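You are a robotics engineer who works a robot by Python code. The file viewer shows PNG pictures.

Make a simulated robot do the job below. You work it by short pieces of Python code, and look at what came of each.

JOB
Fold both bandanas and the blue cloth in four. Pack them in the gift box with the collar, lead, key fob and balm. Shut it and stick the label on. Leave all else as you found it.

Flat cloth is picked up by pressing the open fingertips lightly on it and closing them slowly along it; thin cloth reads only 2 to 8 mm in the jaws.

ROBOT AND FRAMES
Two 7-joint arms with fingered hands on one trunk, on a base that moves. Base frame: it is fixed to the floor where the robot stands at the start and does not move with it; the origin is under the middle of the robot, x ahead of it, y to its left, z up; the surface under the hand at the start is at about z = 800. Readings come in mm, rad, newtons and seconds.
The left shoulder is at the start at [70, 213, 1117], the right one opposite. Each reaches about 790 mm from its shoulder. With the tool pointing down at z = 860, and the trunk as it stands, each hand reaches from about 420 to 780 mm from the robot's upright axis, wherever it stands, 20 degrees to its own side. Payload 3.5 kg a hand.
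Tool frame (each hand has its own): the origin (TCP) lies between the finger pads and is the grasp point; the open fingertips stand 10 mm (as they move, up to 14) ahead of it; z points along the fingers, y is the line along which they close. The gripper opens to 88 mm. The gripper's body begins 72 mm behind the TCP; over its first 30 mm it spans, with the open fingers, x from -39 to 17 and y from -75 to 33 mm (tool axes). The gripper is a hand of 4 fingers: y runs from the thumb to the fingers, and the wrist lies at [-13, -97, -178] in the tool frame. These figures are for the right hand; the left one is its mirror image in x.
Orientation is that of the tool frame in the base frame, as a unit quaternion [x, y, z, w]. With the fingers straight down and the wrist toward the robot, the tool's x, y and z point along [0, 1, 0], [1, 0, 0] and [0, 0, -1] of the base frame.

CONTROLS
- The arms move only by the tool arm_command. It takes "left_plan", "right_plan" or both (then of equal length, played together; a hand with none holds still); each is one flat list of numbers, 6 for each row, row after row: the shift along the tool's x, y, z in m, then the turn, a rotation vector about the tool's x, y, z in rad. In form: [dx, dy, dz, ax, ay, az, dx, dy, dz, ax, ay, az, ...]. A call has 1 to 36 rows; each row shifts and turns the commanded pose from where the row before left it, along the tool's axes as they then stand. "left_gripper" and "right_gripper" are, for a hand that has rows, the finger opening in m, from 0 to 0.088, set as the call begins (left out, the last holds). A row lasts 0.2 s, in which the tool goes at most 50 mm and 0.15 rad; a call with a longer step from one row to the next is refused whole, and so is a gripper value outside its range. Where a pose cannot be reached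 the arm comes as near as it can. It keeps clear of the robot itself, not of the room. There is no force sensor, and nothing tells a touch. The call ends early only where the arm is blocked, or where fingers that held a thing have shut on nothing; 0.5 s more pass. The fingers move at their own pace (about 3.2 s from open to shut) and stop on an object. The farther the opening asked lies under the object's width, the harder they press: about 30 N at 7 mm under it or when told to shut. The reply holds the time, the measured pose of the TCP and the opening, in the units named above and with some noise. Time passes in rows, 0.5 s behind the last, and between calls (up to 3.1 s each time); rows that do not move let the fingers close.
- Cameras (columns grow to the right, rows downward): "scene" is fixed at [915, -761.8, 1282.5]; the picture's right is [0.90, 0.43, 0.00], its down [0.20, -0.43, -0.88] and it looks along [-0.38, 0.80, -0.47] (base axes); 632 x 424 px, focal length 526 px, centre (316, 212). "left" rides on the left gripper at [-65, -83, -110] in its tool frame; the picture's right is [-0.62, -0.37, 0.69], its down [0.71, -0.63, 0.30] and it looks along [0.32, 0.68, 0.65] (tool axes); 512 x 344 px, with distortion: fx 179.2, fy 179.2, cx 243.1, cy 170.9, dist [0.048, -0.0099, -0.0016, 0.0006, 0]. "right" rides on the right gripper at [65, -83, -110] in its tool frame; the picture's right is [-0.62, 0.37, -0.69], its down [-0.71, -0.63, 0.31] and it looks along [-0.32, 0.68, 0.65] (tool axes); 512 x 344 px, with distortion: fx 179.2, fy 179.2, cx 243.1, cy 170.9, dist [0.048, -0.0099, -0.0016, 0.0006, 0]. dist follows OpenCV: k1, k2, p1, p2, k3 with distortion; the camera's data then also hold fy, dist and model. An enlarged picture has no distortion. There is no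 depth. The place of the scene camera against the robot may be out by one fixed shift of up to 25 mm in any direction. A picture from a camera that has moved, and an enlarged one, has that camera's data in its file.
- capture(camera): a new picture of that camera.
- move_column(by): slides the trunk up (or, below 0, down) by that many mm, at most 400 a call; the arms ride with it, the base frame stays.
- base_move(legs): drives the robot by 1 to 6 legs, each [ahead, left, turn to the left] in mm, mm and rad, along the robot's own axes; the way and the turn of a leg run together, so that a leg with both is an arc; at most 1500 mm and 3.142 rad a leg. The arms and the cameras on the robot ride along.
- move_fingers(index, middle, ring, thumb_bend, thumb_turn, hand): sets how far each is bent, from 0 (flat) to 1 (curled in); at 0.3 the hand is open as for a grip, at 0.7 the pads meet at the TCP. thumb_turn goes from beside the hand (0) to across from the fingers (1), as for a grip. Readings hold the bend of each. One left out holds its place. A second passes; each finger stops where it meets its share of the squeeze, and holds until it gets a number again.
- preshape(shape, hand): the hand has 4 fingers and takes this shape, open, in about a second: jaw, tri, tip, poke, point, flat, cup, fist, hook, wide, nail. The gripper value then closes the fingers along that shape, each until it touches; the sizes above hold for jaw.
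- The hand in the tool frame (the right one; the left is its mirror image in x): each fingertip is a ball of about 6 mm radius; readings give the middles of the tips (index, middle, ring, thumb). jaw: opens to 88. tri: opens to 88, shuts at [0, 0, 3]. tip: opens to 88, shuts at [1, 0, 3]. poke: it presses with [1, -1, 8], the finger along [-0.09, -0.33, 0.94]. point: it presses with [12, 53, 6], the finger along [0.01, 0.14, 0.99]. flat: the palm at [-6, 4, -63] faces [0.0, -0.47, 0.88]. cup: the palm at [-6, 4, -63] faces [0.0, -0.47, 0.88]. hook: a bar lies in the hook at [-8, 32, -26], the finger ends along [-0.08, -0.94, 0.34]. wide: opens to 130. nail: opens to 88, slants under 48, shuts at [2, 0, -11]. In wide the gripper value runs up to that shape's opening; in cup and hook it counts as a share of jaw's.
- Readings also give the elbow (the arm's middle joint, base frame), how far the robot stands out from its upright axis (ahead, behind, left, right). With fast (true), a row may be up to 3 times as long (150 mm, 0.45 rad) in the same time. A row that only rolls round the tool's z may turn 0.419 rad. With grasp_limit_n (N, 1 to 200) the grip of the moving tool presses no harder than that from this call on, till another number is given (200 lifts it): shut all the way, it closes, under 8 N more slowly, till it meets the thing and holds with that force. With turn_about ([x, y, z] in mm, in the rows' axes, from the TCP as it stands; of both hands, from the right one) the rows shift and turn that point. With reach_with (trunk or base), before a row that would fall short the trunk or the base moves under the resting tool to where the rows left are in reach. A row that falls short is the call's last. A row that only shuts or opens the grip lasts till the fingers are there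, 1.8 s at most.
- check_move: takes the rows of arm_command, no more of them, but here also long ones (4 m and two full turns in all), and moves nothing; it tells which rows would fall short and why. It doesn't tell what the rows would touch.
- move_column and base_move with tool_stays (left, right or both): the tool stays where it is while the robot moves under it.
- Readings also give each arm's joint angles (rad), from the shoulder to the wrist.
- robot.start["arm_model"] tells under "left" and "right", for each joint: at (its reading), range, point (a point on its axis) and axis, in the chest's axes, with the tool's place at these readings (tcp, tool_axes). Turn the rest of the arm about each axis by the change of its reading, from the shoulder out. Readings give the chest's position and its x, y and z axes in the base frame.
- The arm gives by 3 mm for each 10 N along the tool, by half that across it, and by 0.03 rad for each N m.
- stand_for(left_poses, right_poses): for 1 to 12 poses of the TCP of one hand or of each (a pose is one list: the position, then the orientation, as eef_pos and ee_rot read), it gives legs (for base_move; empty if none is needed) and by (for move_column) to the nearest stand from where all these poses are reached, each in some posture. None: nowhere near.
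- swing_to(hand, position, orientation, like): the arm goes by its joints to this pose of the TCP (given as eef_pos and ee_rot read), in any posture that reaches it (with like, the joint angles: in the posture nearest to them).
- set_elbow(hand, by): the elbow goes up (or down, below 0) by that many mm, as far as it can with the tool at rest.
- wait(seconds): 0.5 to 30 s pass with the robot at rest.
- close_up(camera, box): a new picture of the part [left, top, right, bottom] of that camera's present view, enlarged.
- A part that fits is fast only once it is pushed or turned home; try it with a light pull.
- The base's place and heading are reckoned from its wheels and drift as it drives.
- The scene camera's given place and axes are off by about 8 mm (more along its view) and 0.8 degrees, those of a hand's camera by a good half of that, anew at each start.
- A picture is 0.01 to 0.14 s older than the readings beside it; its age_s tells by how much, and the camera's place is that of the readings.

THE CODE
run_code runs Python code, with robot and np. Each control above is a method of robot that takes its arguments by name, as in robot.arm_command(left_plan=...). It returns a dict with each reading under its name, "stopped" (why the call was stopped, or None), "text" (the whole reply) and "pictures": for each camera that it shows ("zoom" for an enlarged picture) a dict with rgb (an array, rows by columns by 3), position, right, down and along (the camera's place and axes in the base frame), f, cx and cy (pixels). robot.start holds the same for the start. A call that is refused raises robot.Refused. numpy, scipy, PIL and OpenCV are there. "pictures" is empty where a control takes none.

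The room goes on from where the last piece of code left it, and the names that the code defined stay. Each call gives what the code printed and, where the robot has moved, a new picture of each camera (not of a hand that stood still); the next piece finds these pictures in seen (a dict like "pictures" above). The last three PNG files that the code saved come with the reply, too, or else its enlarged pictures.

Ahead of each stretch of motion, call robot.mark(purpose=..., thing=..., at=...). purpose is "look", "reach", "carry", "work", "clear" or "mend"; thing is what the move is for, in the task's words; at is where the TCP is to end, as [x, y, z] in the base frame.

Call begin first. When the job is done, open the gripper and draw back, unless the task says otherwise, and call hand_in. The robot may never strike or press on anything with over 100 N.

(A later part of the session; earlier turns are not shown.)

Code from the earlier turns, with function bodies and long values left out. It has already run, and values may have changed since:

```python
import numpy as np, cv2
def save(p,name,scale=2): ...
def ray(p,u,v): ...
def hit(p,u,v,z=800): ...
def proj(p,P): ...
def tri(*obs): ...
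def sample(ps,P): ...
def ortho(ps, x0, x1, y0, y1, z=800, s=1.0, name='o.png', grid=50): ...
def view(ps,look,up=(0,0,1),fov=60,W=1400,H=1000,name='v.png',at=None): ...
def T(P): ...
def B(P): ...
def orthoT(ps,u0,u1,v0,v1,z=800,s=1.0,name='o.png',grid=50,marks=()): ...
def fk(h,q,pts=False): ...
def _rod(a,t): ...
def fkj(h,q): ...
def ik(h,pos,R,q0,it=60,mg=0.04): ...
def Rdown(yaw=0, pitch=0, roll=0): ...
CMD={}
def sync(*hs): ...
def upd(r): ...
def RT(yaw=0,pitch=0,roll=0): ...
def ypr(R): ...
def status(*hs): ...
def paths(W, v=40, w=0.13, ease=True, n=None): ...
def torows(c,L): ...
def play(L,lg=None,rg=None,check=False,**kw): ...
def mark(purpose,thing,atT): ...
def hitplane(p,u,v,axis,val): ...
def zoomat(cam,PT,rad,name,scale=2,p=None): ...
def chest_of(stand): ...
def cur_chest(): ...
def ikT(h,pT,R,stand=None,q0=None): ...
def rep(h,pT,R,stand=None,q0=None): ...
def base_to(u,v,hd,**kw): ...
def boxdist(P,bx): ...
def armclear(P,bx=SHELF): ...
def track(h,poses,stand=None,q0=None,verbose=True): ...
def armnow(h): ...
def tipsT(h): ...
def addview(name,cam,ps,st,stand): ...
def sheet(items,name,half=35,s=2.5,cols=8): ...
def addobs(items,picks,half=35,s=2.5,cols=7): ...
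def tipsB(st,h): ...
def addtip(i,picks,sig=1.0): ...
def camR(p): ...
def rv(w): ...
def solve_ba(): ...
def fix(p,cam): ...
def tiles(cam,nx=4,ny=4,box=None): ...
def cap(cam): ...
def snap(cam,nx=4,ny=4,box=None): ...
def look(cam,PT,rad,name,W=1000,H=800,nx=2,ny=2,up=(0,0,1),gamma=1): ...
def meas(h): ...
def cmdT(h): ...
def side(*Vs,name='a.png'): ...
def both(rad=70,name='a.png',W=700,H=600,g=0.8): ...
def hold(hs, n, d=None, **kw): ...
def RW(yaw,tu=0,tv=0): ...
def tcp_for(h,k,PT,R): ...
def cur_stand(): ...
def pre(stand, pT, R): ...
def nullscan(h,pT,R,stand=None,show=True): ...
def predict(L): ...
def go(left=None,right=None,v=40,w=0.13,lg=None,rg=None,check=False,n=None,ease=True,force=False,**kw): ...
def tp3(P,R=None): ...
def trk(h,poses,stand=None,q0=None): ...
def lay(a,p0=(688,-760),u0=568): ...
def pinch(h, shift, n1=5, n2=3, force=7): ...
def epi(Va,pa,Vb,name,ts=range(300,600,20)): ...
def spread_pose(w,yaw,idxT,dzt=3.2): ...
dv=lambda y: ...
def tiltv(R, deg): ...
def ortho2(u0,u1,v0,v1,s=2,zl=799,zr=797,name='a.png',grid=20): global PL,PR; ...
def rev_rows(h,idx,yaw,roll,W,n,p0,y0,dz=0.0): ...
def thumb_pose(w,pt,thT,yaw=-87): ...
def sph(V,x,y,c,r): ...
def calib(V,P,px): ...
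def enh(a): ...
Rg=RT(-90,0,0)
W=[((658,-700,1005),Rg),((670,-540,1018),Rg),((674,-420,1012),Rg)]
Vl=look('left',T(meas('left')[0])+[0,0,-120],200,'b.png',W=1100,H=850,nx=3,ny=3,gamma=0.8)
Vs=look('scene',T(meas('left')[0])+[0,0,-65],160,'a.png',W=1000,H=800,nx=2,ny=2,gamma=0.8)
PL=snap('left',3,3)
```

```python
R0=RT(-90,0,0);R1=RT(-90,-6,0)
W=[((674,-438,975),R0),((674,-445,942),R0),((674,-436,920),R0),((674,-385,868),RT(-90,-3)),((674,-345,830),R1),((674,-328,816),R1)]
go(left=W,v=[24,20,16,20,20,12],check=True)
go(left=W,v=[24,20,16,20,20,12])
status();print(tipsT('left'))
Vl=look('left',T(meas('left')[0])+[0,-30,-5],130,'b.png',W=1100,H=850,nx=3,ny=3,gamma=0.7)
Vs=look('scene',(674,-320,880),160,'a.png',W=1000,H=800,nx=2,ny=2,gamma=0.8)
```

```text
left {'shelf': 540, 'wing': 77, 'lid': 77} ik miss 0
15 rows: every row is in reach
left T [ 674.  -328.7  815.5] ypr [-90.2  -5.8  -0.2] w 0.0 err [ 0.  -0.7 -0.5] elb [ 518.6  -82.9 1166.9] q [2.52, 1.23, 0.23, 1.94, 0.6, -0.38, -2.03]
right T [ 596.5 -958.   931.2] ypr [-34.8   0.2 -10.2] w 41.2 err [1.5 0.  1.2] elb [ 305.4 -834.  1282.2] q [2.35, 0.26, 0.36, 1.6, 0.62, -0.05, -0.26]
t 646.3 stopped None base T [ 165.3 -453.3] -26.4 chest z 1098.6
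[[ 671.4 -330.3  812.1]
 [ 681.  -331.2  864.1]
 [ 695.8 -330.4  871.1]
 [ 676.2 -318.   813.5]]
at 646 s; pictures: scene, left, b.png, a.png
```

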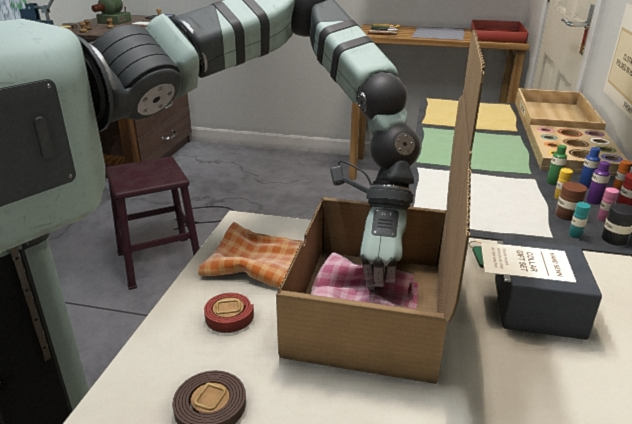

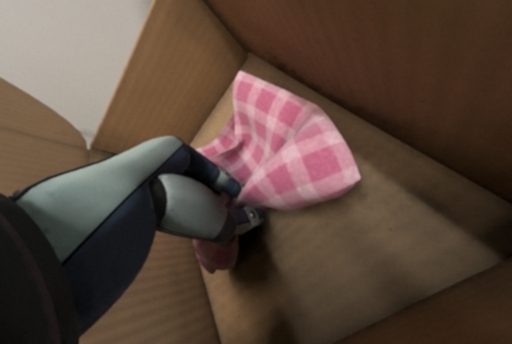

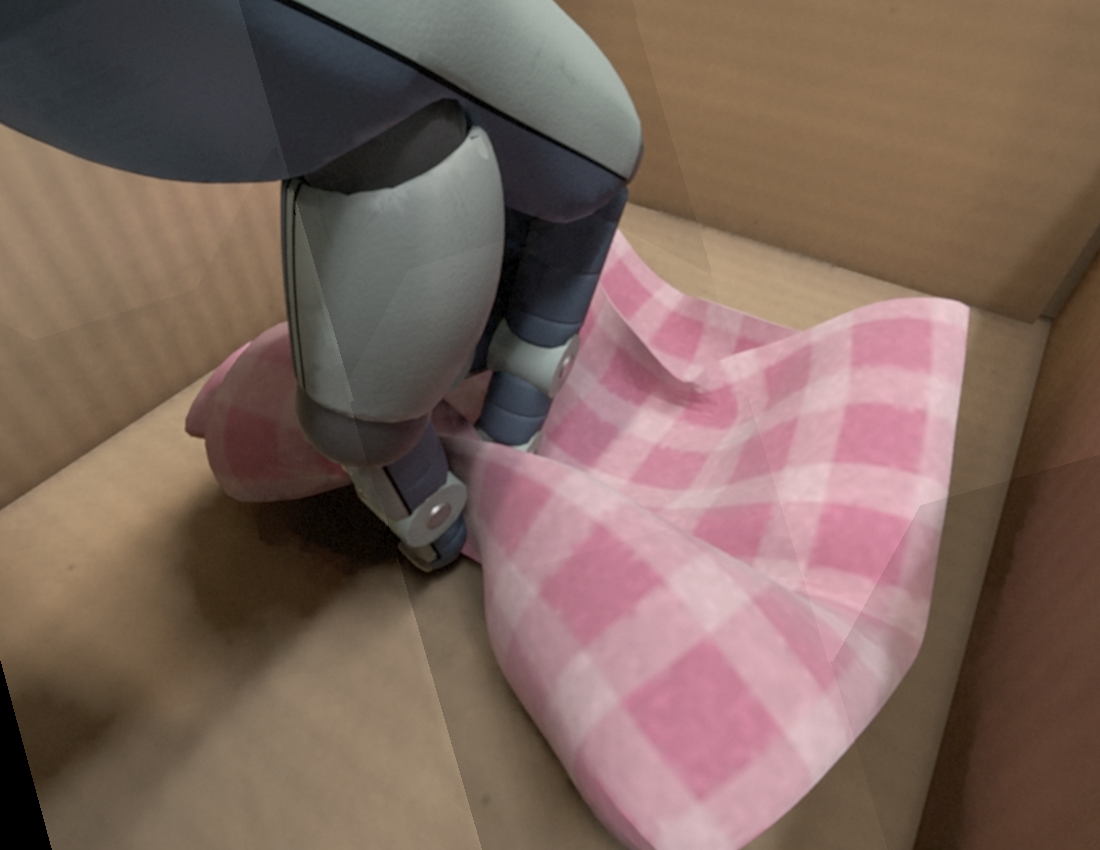

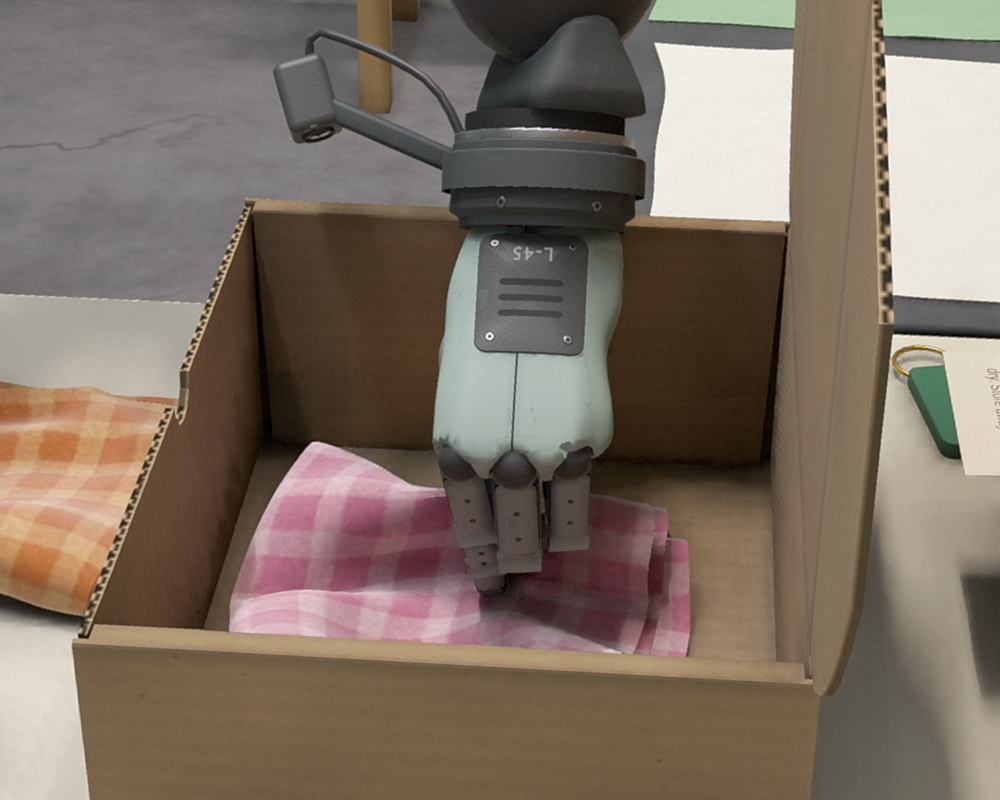

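```python
def open_keep(h,W,n,sign=1,w0=0,dz=0):
    # rows that keep the index (sign=1) or thumb (sign=-1) tip in place while the hand opens to W
    p,R=CMD[h];out=[]
    for i in range(1,n+1):
        w=min(W,w0+5.5*i)
        out.append((p-sign*R@np.array([0,(w-w0)/2,0])+[0,0,dz*min(1,i/2)],R))
    return out
mark('clear','pink bandana',(660,-340,950))
rows=open_keep('left',50,9,dz=-1)
p=T(rows[-1][0]);print(p)
R1=rows[-1][1]
rows+=[(B(p+[0,1,6]),R1),(B(p+[0,0,22]),R1),(B(p+[0,-4,50]),R1),(B(p+[-2,-12,85]),RT(-90,-4)),(B(p+[-6,-24,115]),RT(-90,-2)),(B(p+[-10,-36,132]),RT(-90,0))]
play({'left':rows},lg=58,grasp_limit_n=15)
status();print(tipsT('left'))
PL=snap('left',3,3)
orthoT(PL,560,790,-500,-220,z=805,s=3.5,name='b.png',grid=20)
Vs=look('scene',(674,-340,830),140,'a.png',W=1000,H=800,nx=2,ny=2,gamma=0.8)
```

```text
[ 674.  -303.4  817.6]
left T [ 663.5 -339.2  949.7] ypr [-90.1   0.3  -0.2] w 59.2 err [-0.5  0.2  0.2] elb [ 488.4  -54.3 1146. ] q [2.77, 1.42, 0.61, 1.98, 1.12, -0.56, -1.98]
right T [ 596.3 -958.   931. ] ypr [-34.8   0.2 -10.2] w 41.2 err [ 1.3 -0.   1. ] elb [ 305.4 -834.  1282.2] q [2.35, 0.26, 0.36, 1.6, 0.62, -0.05, -0.26]
t 649.9 stopped None base T [ 165.3 -453.3] -26.4 chest z 1099.2
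[[ 663.6 -374.8  947.2]
 [ 670.8 -336.3  988.6]
 [ 684.6 -333.1  995.8]
 [ 663.8 -302.7  946.2]]
at 650 s; pictures: scene, left, b.png, a.png
```

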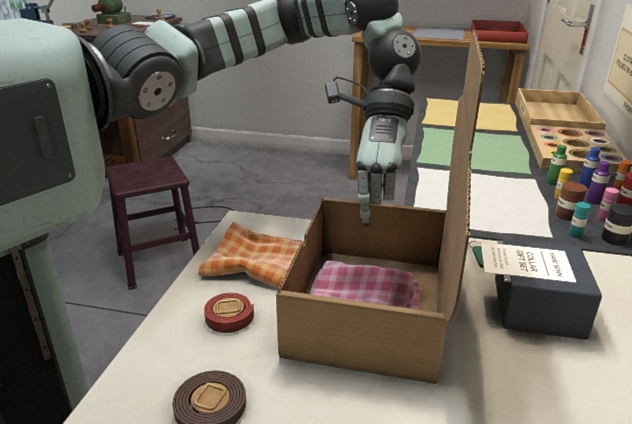

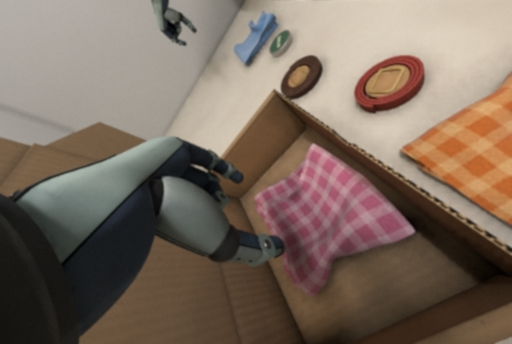

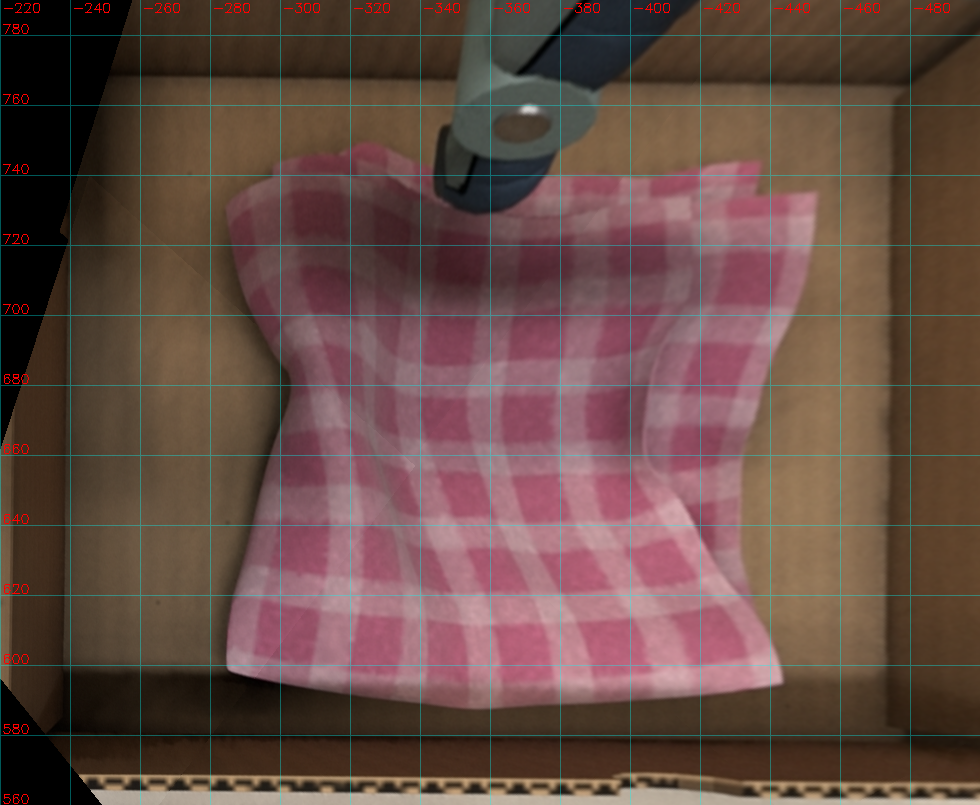

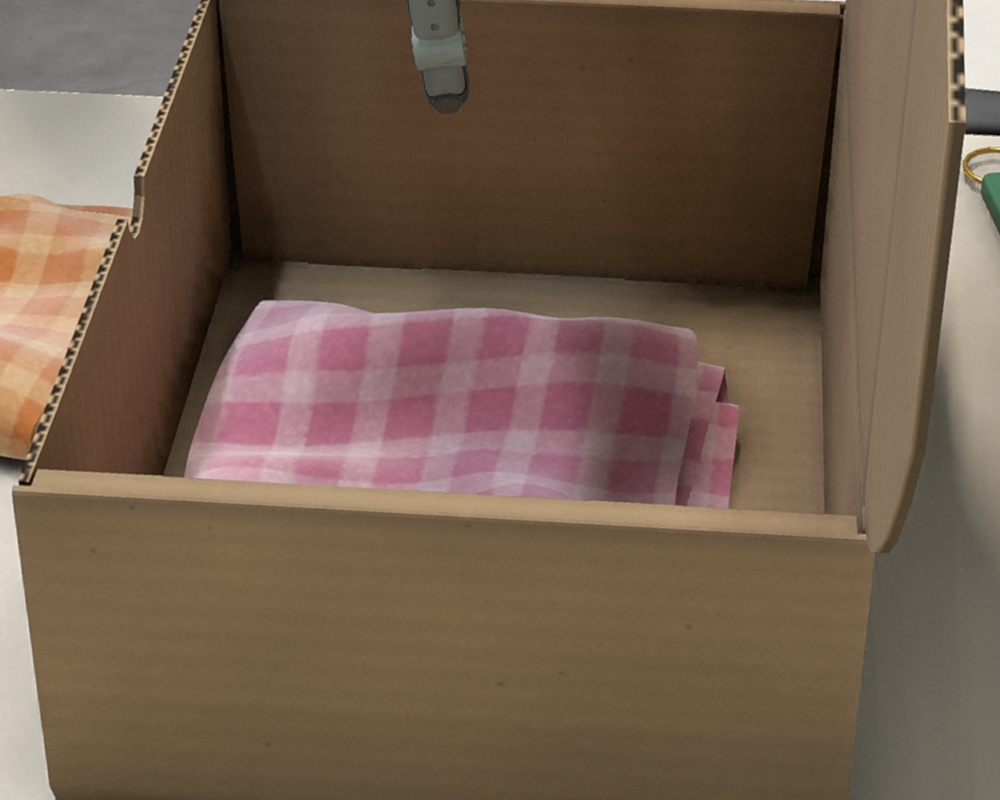

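```python
mark('reach','blue cloth',(484,-800,858))
W=[((620,-470,960),RT(-90)),((520,-700,915),RT(-90)),((484,-795,860),RT(-92))]
go(left=W,v=44,check=True)
go(left=W,v=44)
status();print(tipsT('left'))
PL=snap('left',3,3)
orthoT(PL,380,580,-940,-720,z=802,s=4.2,name='b.png',grid=20)
Vl=look('left',(480,-830,805),110,'a.png',W=1100,H=850,nx=3,ny=3,gamma=0.8)
```

```text
left {'shelf': 167, 'wing': 94, 'lid': 94} ik miss 0
13 rows: every row is in reach
left T [ 482.3 -794.8  862.9] ypr [-92.    0.1  -0.2] w 59.2 err [-1.7  0.2  2.9] elb [ 545.4 -460.5 1202.1] q [1.98, -0.09, 1.05, 1.64, 0.46, 0.02, -0.9]
right T [ 595.7 -959.5  930.8] ypr [-34.8   0.2 -10.1] w 41.2 err [ 0.7 -1.5  0.8] elb [ 305. -835. 1284.] q [2.35, 0.26, 0.36, 1.6, 0.62, -0.05, -0.25]
t 653.5 stopped None base T [ 165.3 -453.3] -26.4 chest z 1100.2
[[ 481.2 -830.4  860.3]
 [ 489.7 -792.3  901.8]
 [ 503.6 -789.6  908.9]
 [ 483.7 -758.3  859.6]]
at 654 s; pictures: scene, left, b.png, a.png
```

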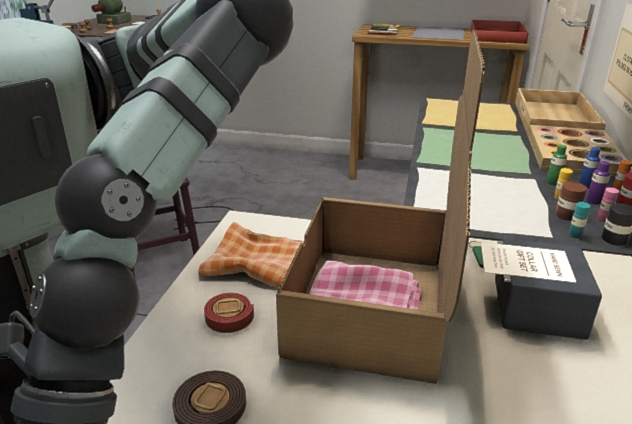

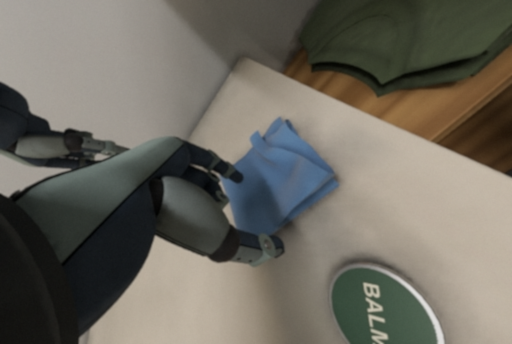

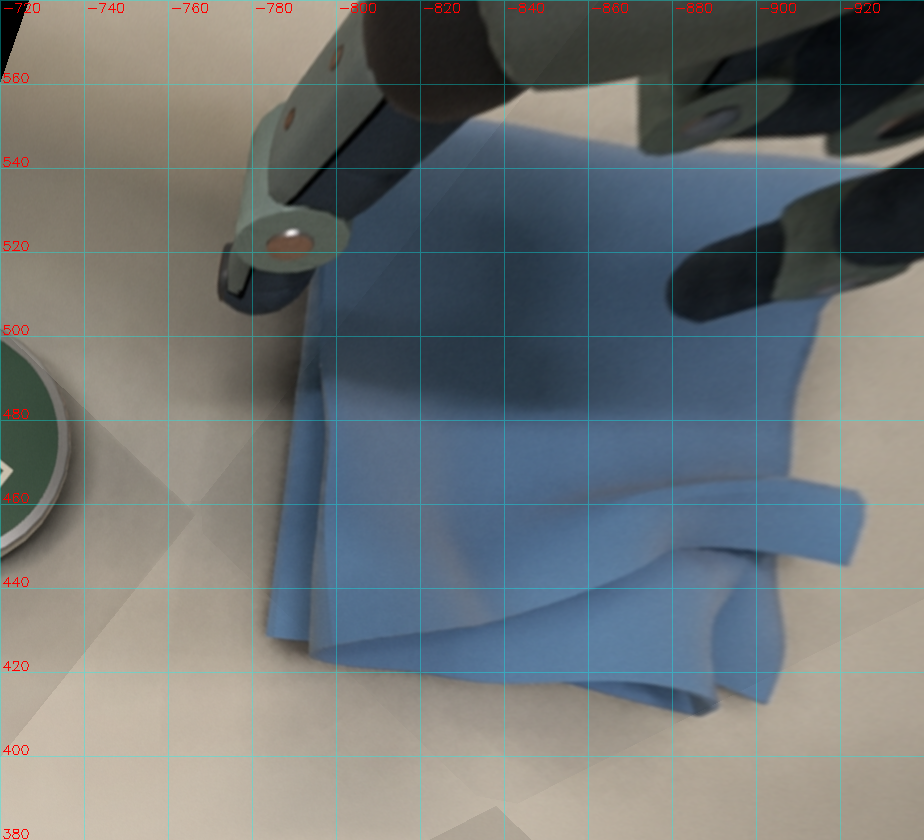

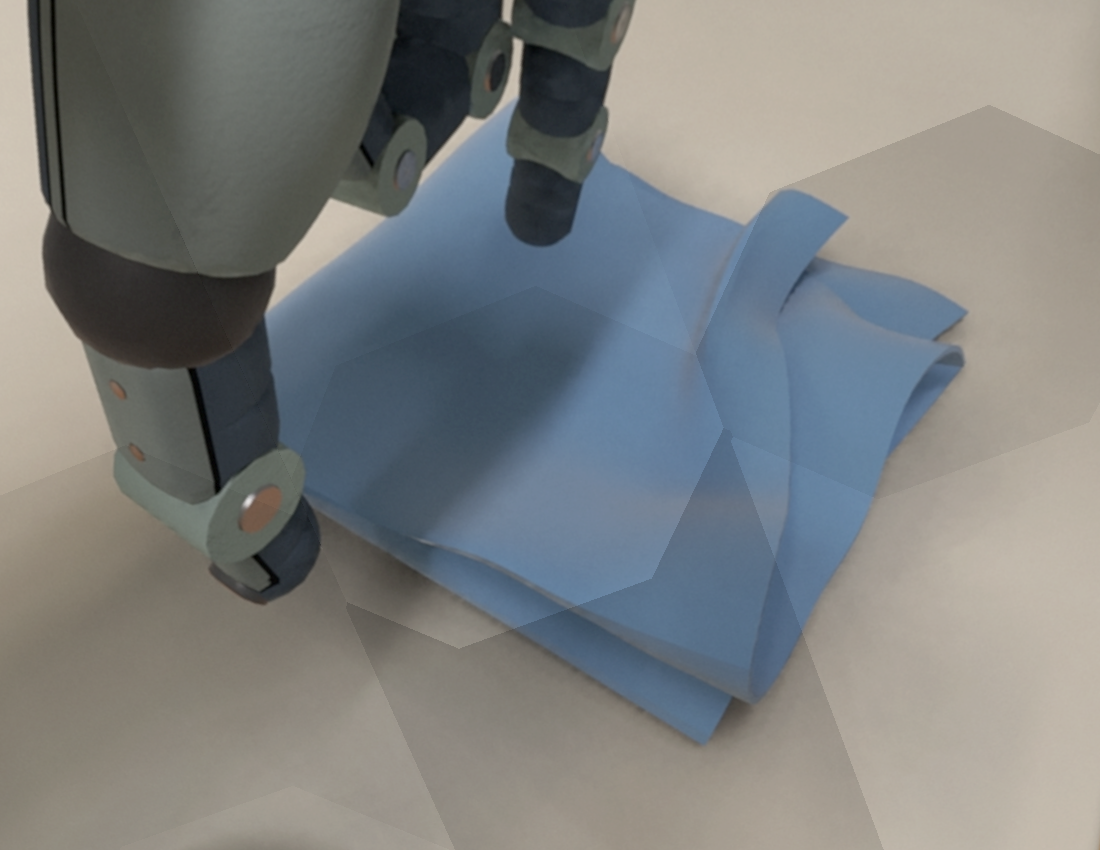

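```python
Rg=RT(-95,2.0,0)
mark('reach','blue cloth',(484,-815,806))
go(left=[((485,-814,822),Rg),((485,-815,804.5),Rg)],v=[22,7])
status();print(tipsT('left'))
Vl=look('left',(485,-815,803),80,'b.png',W=1100,H=850,nx=3,ny=3,gamma=0.7)
```

```text
left T [ 483.4 -815.8  809.3] ypr [-95.1   2.1  -0. ] w 59.2 err [-1.6 -0.8  4.8] elb [ 544.9 -481.1 1158. ] q [1.83, -0.15, 0.96, 1.49, 0.33, 0.04, -1.02]
right T [ 595.4 -959.2  931.1] ypr [-34.8   0.2 -10.1] w 41.2 err [ 0.4 -1.2  1.1] elb [ 305. -835. 1284.] q [2.35, 0.26, 0.36, 1.6, 0.62, -0.05, -0.25]
t 655.0 stopped None base T [ 165.3 -453.3] -26.4 chest z 1100.3
[[ 480.4 -851.3  807.9]
 [ 490.9 -812.3  848.1]
 [ 505.  -810.2  855.2]
 [ 486.8 -779.6  804.7]]
at 655 s; pictures: scene, left, b.png
```

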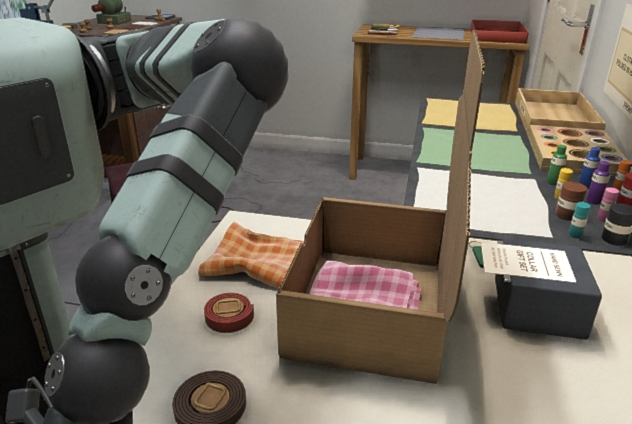

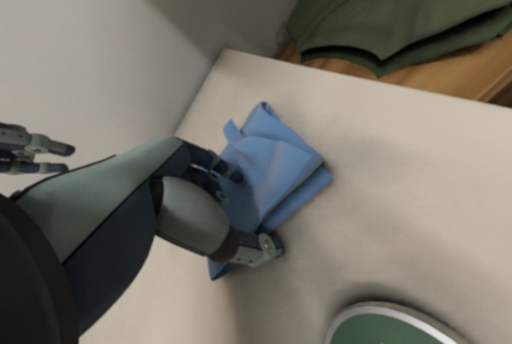

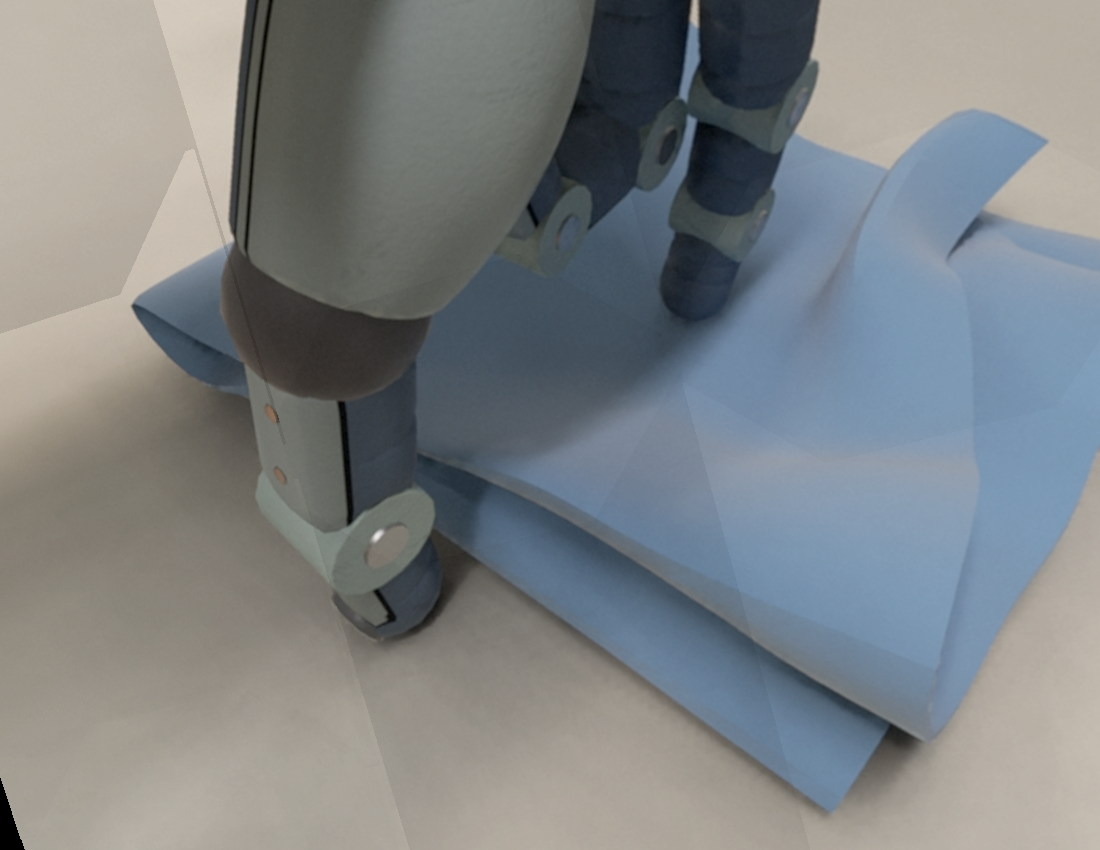

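```python
mark('work','blue cloth',(483,-841,807))
p,R=CMD['left'];d=dv(-95)
rows=[]
for i in range(16):
    s=min(1,(i+1)/12);dz=0.5+1.8*min(1,max(0,(i-4)/7))
    rows.append((p+B(np.r_[25*s*d[:2],dz]),R))
play({'left':rows},lg=0,grasp_limit_n=9)
status();print(tipsT('left'))
Vl=look('left',T(meas('left')[0]),90,'b.png',W=1100,H=850,nx=3,ny=3,gamma=0.7)
```

```text
left T [ 481.  -840.7  810.4] ypr [-95.1   2.1  -0. ] w 0.0 err [-1.8 -0.8  3.6] elb [ 532.9 -496.5 1147.8] q [1.8, -0.22, 0.99, 1.37, 0.37, -0.01, -1.04]
right T [ 595.6 -959.4  931. ] ypr [-34.8   0.2 -10.1] w 41.2 err [ 0.6 -1.4  1. ] elb [ 305.4 -834.1 1283. ] q [2.35, 0.26, 0.36, 1.6, 0.62, -0.05, -0.25]
t 658.7 stopped None base T [ 165.3 -453.3] -26.4 chest z 1099.5
[[ 479.6 -842.6  807.5]
 [ 487.7 -836.4  857.6]
 [ 503.3 -834.4  862.1]
 [ 484.2 -828.9  806.8]]
at 659 s; pictures: scene, left, b.png
```

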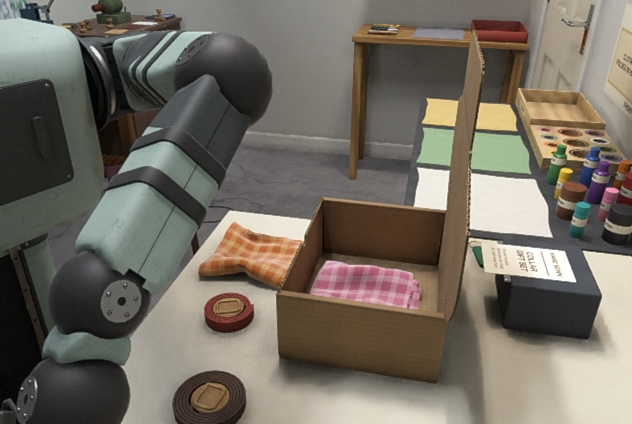

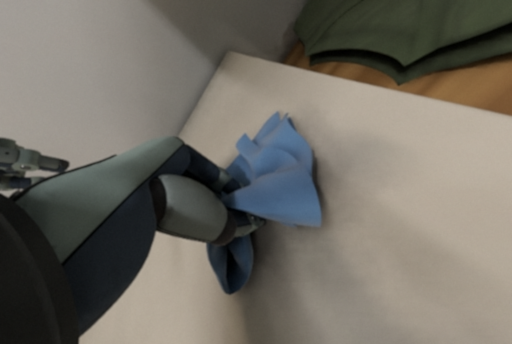

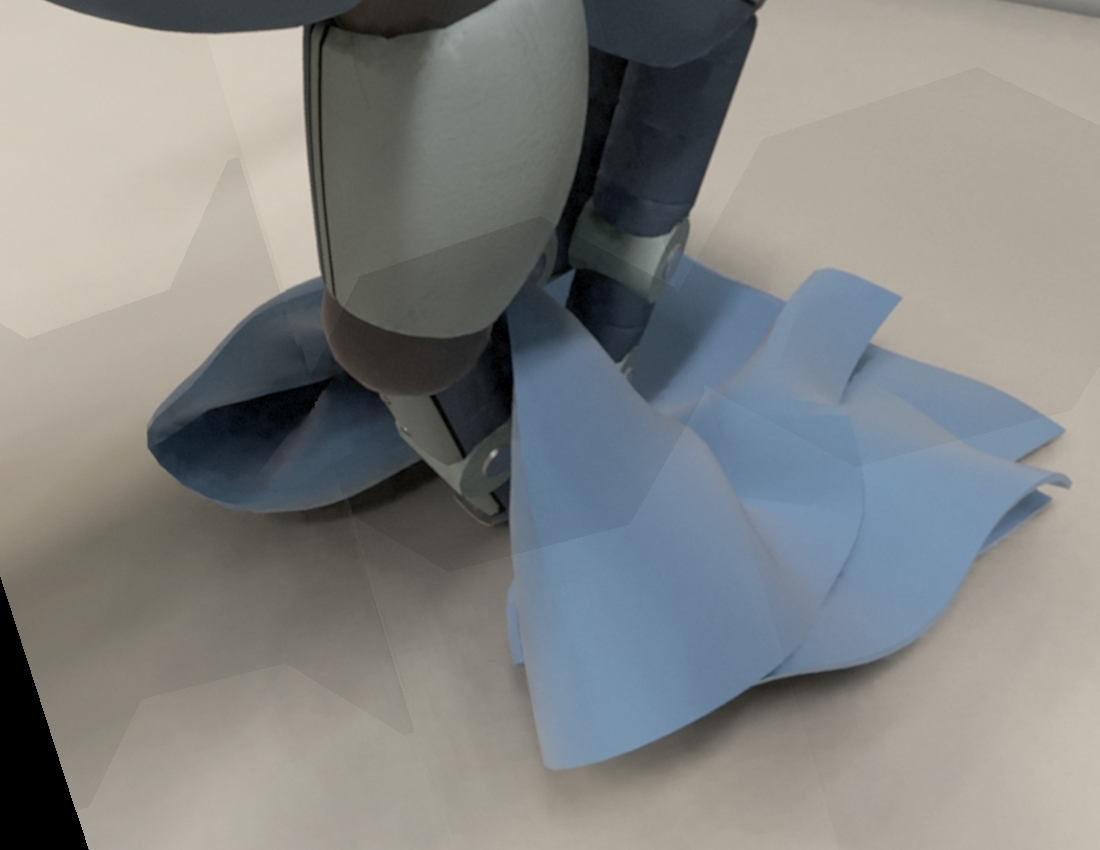

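```python
mark('carry','blue cloth',(674,-335,825))
Rg=RT(-94,0,0)
go(left=[((483,-843,825),Rg),((484,-846,855),Rg)],v=[10,16],grasp_limit_n=15)
status();print(tipsT('left'))
Vl=look('left',T(meas('left')[0])+[0,0,-20],100,'b.png',W=1100,H=850,nx=3,ny=3,gamma=0.7)
```

```text
left T [ 481.8 -846.2  857.8] ypr [-94.3   0.3  -0.1] w 0.0 err [-2.2 -0.2  2.8] elb [ 522.6 -496.4 1179.8] q [1.91, -0.23, 1.04, 1.36, 0.45, -0.11, -0.97]
right T [ 595.6 -959.5  930.9] ypr [-34.8   0.2 -10.1] w 41.2 err [ 0.6 -1.5  0.9] elb [ 304.3 -833.8 1283.1] q [2.35, 0.26, 0.36, 1.6, 0.62, -0.05, -0.25]
t 660.1 stopped None base T [ 165.3 -453.3] -26.4 chest z 1099.5
[[ 480.  -846.8  854.6]
 [ 488.3 -844.7  906.8]
 [ 503.  -843.5  912.4]
 [ 484.8 -834.3  854.6]]
at 661 s; pictures: scene, left, b.png
```

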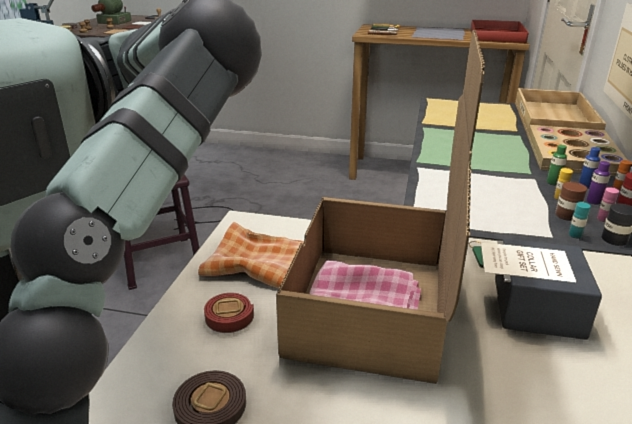

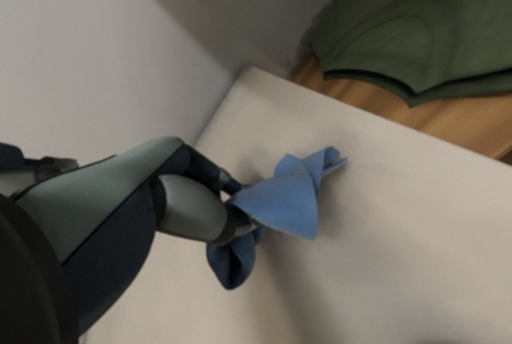

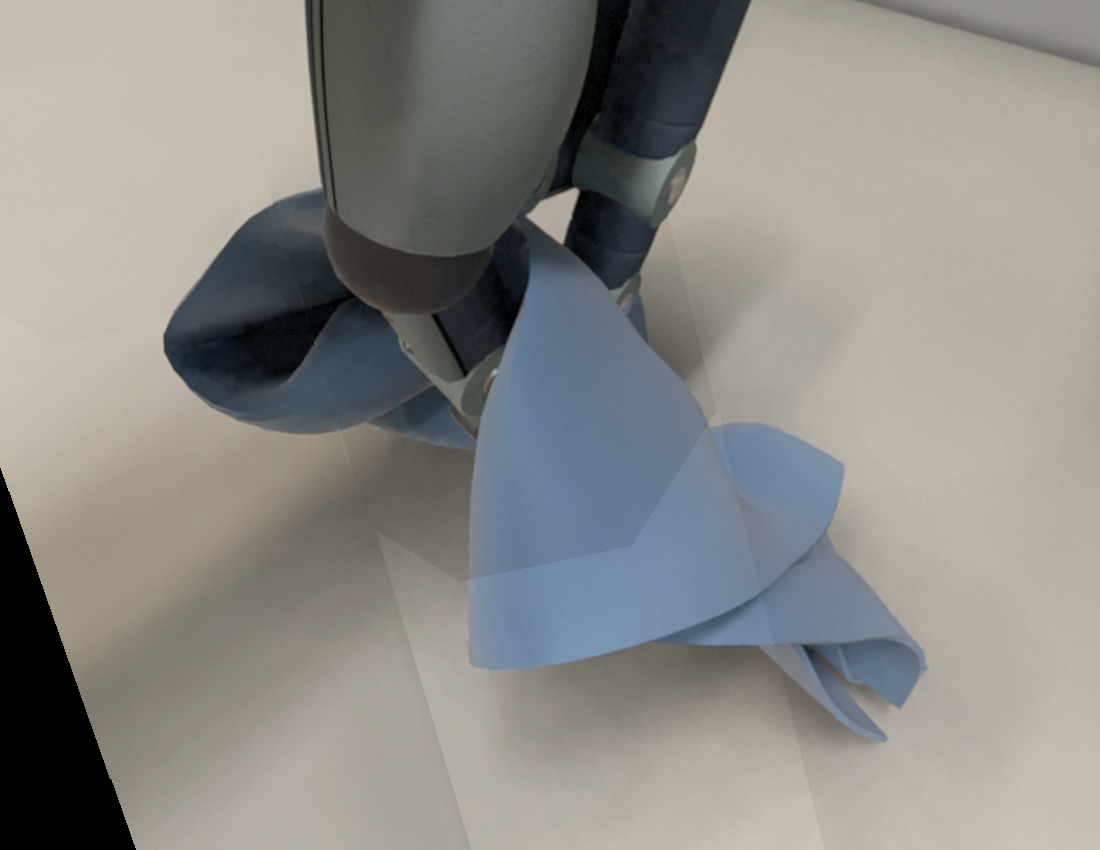

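```python
Rg=RT(-90,0,0)
W=[((490,-840,915),RT(-93)),((560,-700,990),Rg),((650,-530,1010),Rg),((674,-415,1000),Rg)]
go(left=W,v=[22,38,38,34],check=True)
go(left=W,v=[22,38,38,34])
status();print(tipsT('left'))
Vl=look('left',T(meas('left')[0])+[0,0,-80],150,'b.png',W=1100,H=850,nx=3,ny=3,gamma=0.8)
Vs=look('scene',T(meas('left')[0])+[0,0,-65],160,'a.png',W=1000,H=800,nx=2,ny=2,gamma=0.8)
```

```text
left {'shelf': 130, 'wing': 86, 'lid': 77} ik miss 0
17 rows: every row is in reach
left T [ 674.7 -415.2 1000.8] ypr [-90.4   0.2  -0.3] w 0.0 err [ 0.7 -0.2  0.8] elb [ 514.9 -102.5 1215. ] q [2.64, 1.12, 0.71, 1.94, 0.86, -0.63, -1.69]
right T [ 596.4 -958.4  931. ] ypr [-34.8   0.2 -10.2] w 41.2 err [ 1.4 -0.4  1. ] elb [ 305.2 -834.  1283.1] q [2.35, 0.26, 0.36, 1.6, 0.62, -0.05, -0.26]
t 665.1 stopped None base T [ 165.3 -453.3] -26.4 chest z 1098.9
[[ 672.9 -415.9  997.6]
 [ 681.2 -413.4 1049.8]
 [ 695.7 -411.3 1055.3]
 [ 676.8 -403.1  997.6]]
at 666 s; pictures: scene, left, b.png, a.png
```

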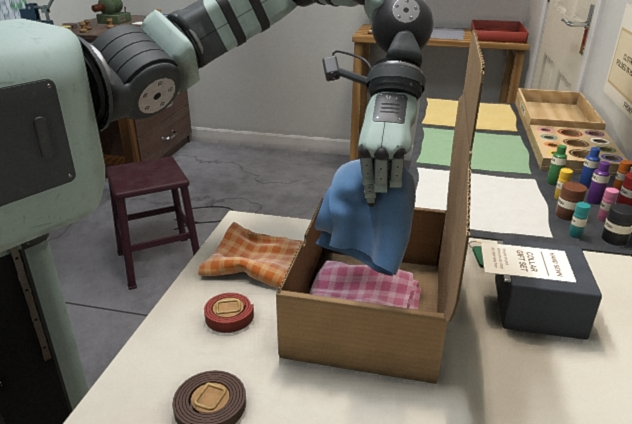

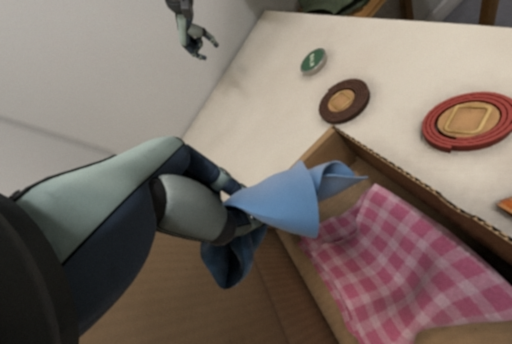

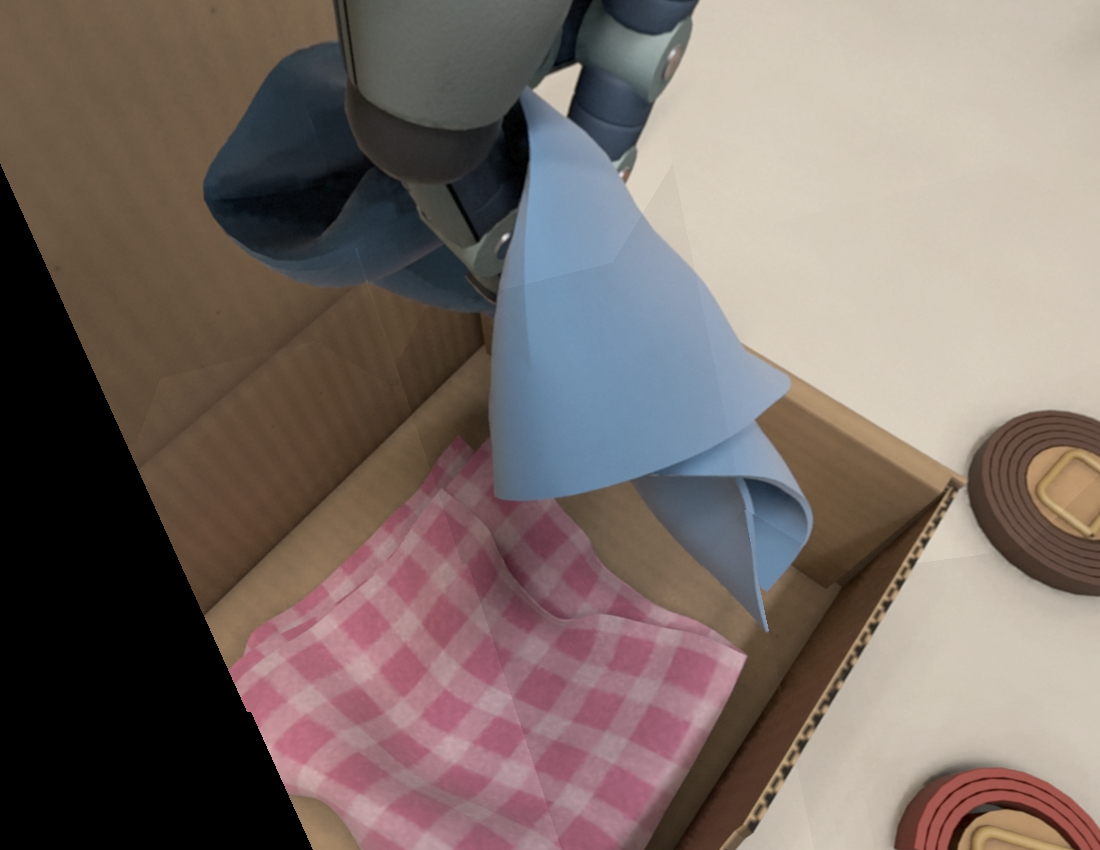

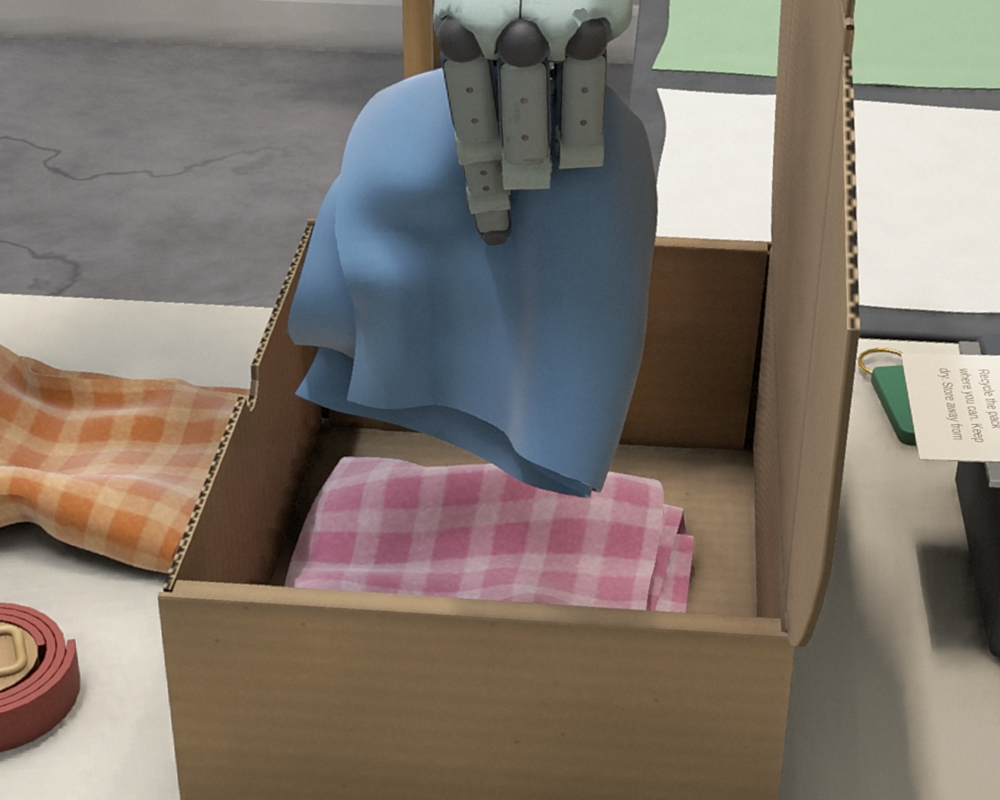

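```python
R0=RT(-90,0,0);R1=RT(-90,-6,0)
W=[((676,-426,965),R0),((676,-430,928),R0),((676,-420,905),R0),((676,-378,865),RT(-90,-3)),((676,-345,835),R1),((676,-330,822),R1)]
go(left=W,v=[24,20,16,20,20,12])
status();print(tipsT('left'))
Vl=look('left',T(meas('left')[0])+[0,-30,-5],130,'b.png',W=1100,H=850,nx=3,ny=3,gamma=0.7)
Vs=look('scene',(674,-330,850),140,'a.png',W=1000,H=800,nx=2,ny=2,gamma=0.8)
```

```text
left T [ 676.1 -331.   821.9] ypr [-90.4  -6.   -0.3] w 0.0 err [ 0.1 -1.  -0.1] elb [ 516.   -75.9 1146. ] q [2.4, 1.31, 0.47, 1.93, 0.76, -0.37, -2.07]
right T [ 596.3 -958.   931.2] ypr [-34.8   0.2 -10.2] w 41.2 err [ 1.3 -0.   1.2] elb [ 305.3 -834.2 1281.9] q [2.35, 0.26, 0.36, 1.6, 0.62, -0.05, -0.26]
t 668.6 stopped None base T [ 165.3 -453.3] -26.4 chest z 1098.8
[[ 674.2 -331.   818.8]
 [ 682.6 -334.5  870.8]
 [ 697.1 -333.   876.6]
 [ 678.2 -318.6  820. ]]
at 669 s; pictures: scene, left, b.png, a.png
```

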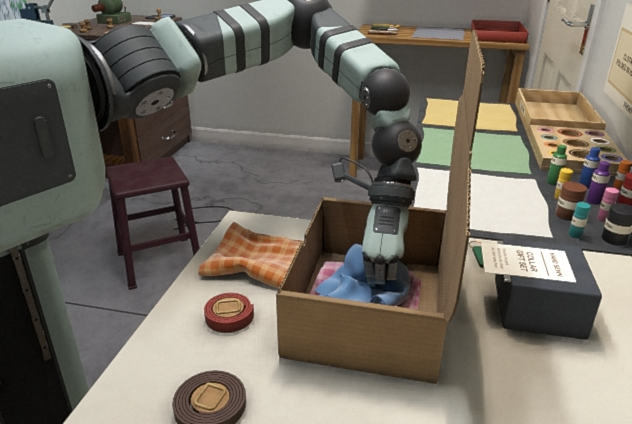

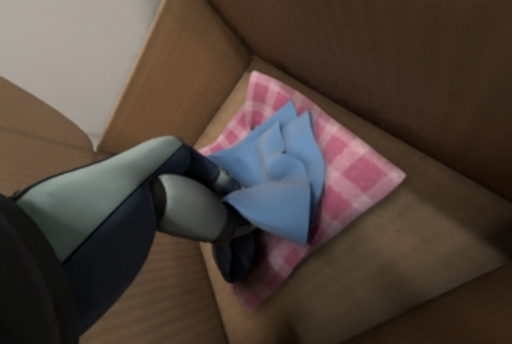

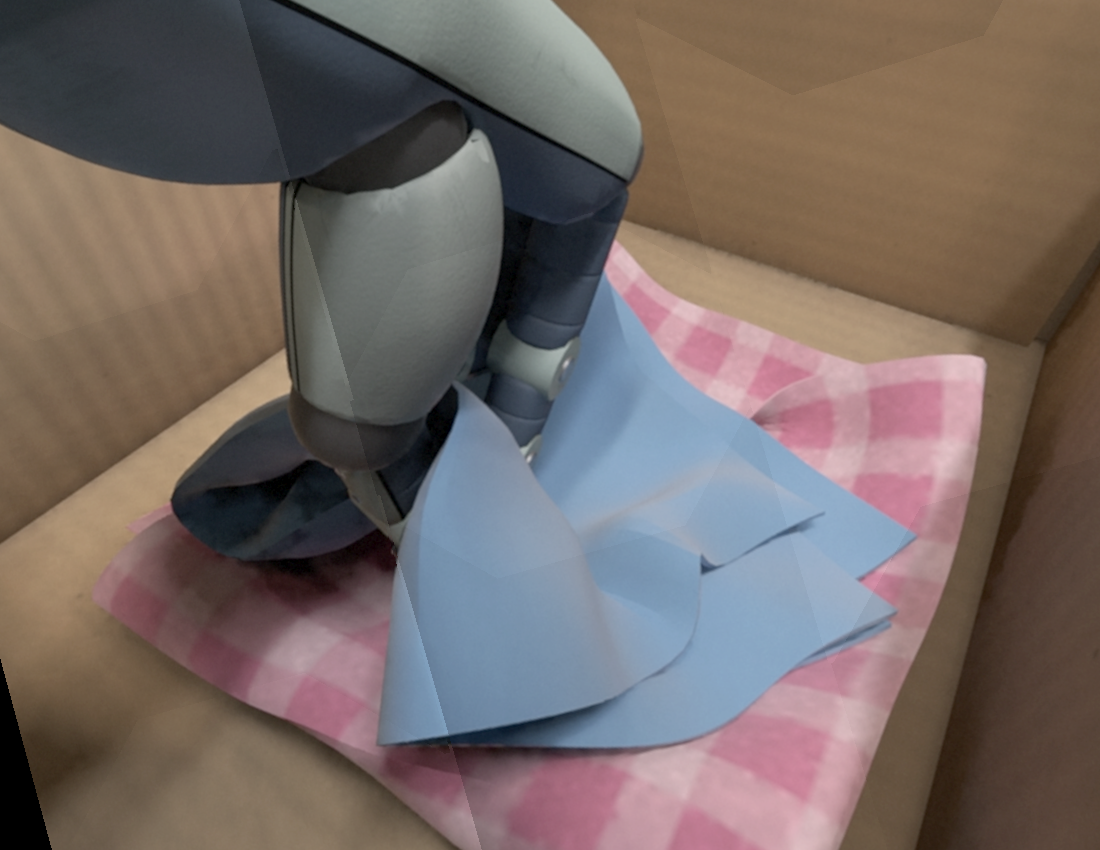

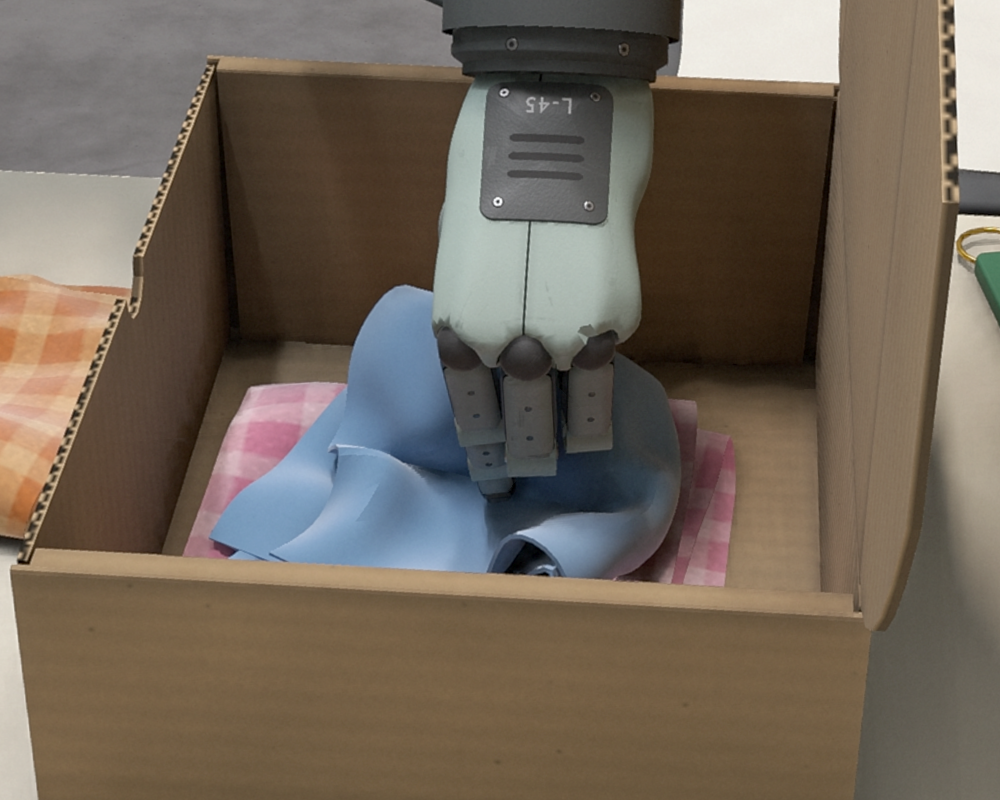

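```python
mark('clear','blue cloth',(660,-340,950))
rows=open_keep('left',55,10,dz=-2)
p=T(rows[-1][0]);print(p)
R1=rows[-1][1]
rows+=[(B(p+[0,2,6]),R1),(B(p+[0,2,22]),R1),(B(p+[0,-2,50]),R1),(B(p+[-2,-10,85]),RT(-90,-4)),(B(p+[-8,-20,110]),RT(-90,-2)),(B(p+[-14,-28,124]),RT(-90,0))]
play({'left':rows},lg=62,grasp_limit_n=15)
status();print(tipsT('left'))
PL=snap('left',3,3)
orthoT(PL,560,790,-500,-220,z=815,s=3.5,name='b.png',grid=20)
Vs=look('scene',(674,-340,830),140,'a.png',W=1000,H=800,nx=2,ny=2,gamma=0.8)
```

```text
[ 676.  -302.7  822.9]
left T [ 662.2 -330.   947.1] ypr [-90.1   0.3  -0.3] w 60.8 err [0.2 0.6 0.3] elb [ 486.8  -50.9 1134.8] q [2.69, 1.47, 0.72, 1.98, 1.19, -0.55, -2.02]
right T [ 596.2 -958.   931.1] ypr [-34.8   0.2 -10.2] w 41.2 err [ 1.2 -0.   1.1] elb [ 304.9 -835.  1283. ] q [2.35, 0.26, 0.36, 1.6, 0.62, -0.05, -0.26]
t 672.4 stopped None base T [ 165.3 -453.3] -26.4 chest z 1100.1
[[ 662.3 -367.4  944.6]
 [ 668.8 -327.   986.1]
 [ 683.6 -323.4  994.2]
 [ 663.2 -292.4  945.4]]
at 672 s; pictures: scene, left, b.png, a.png
```

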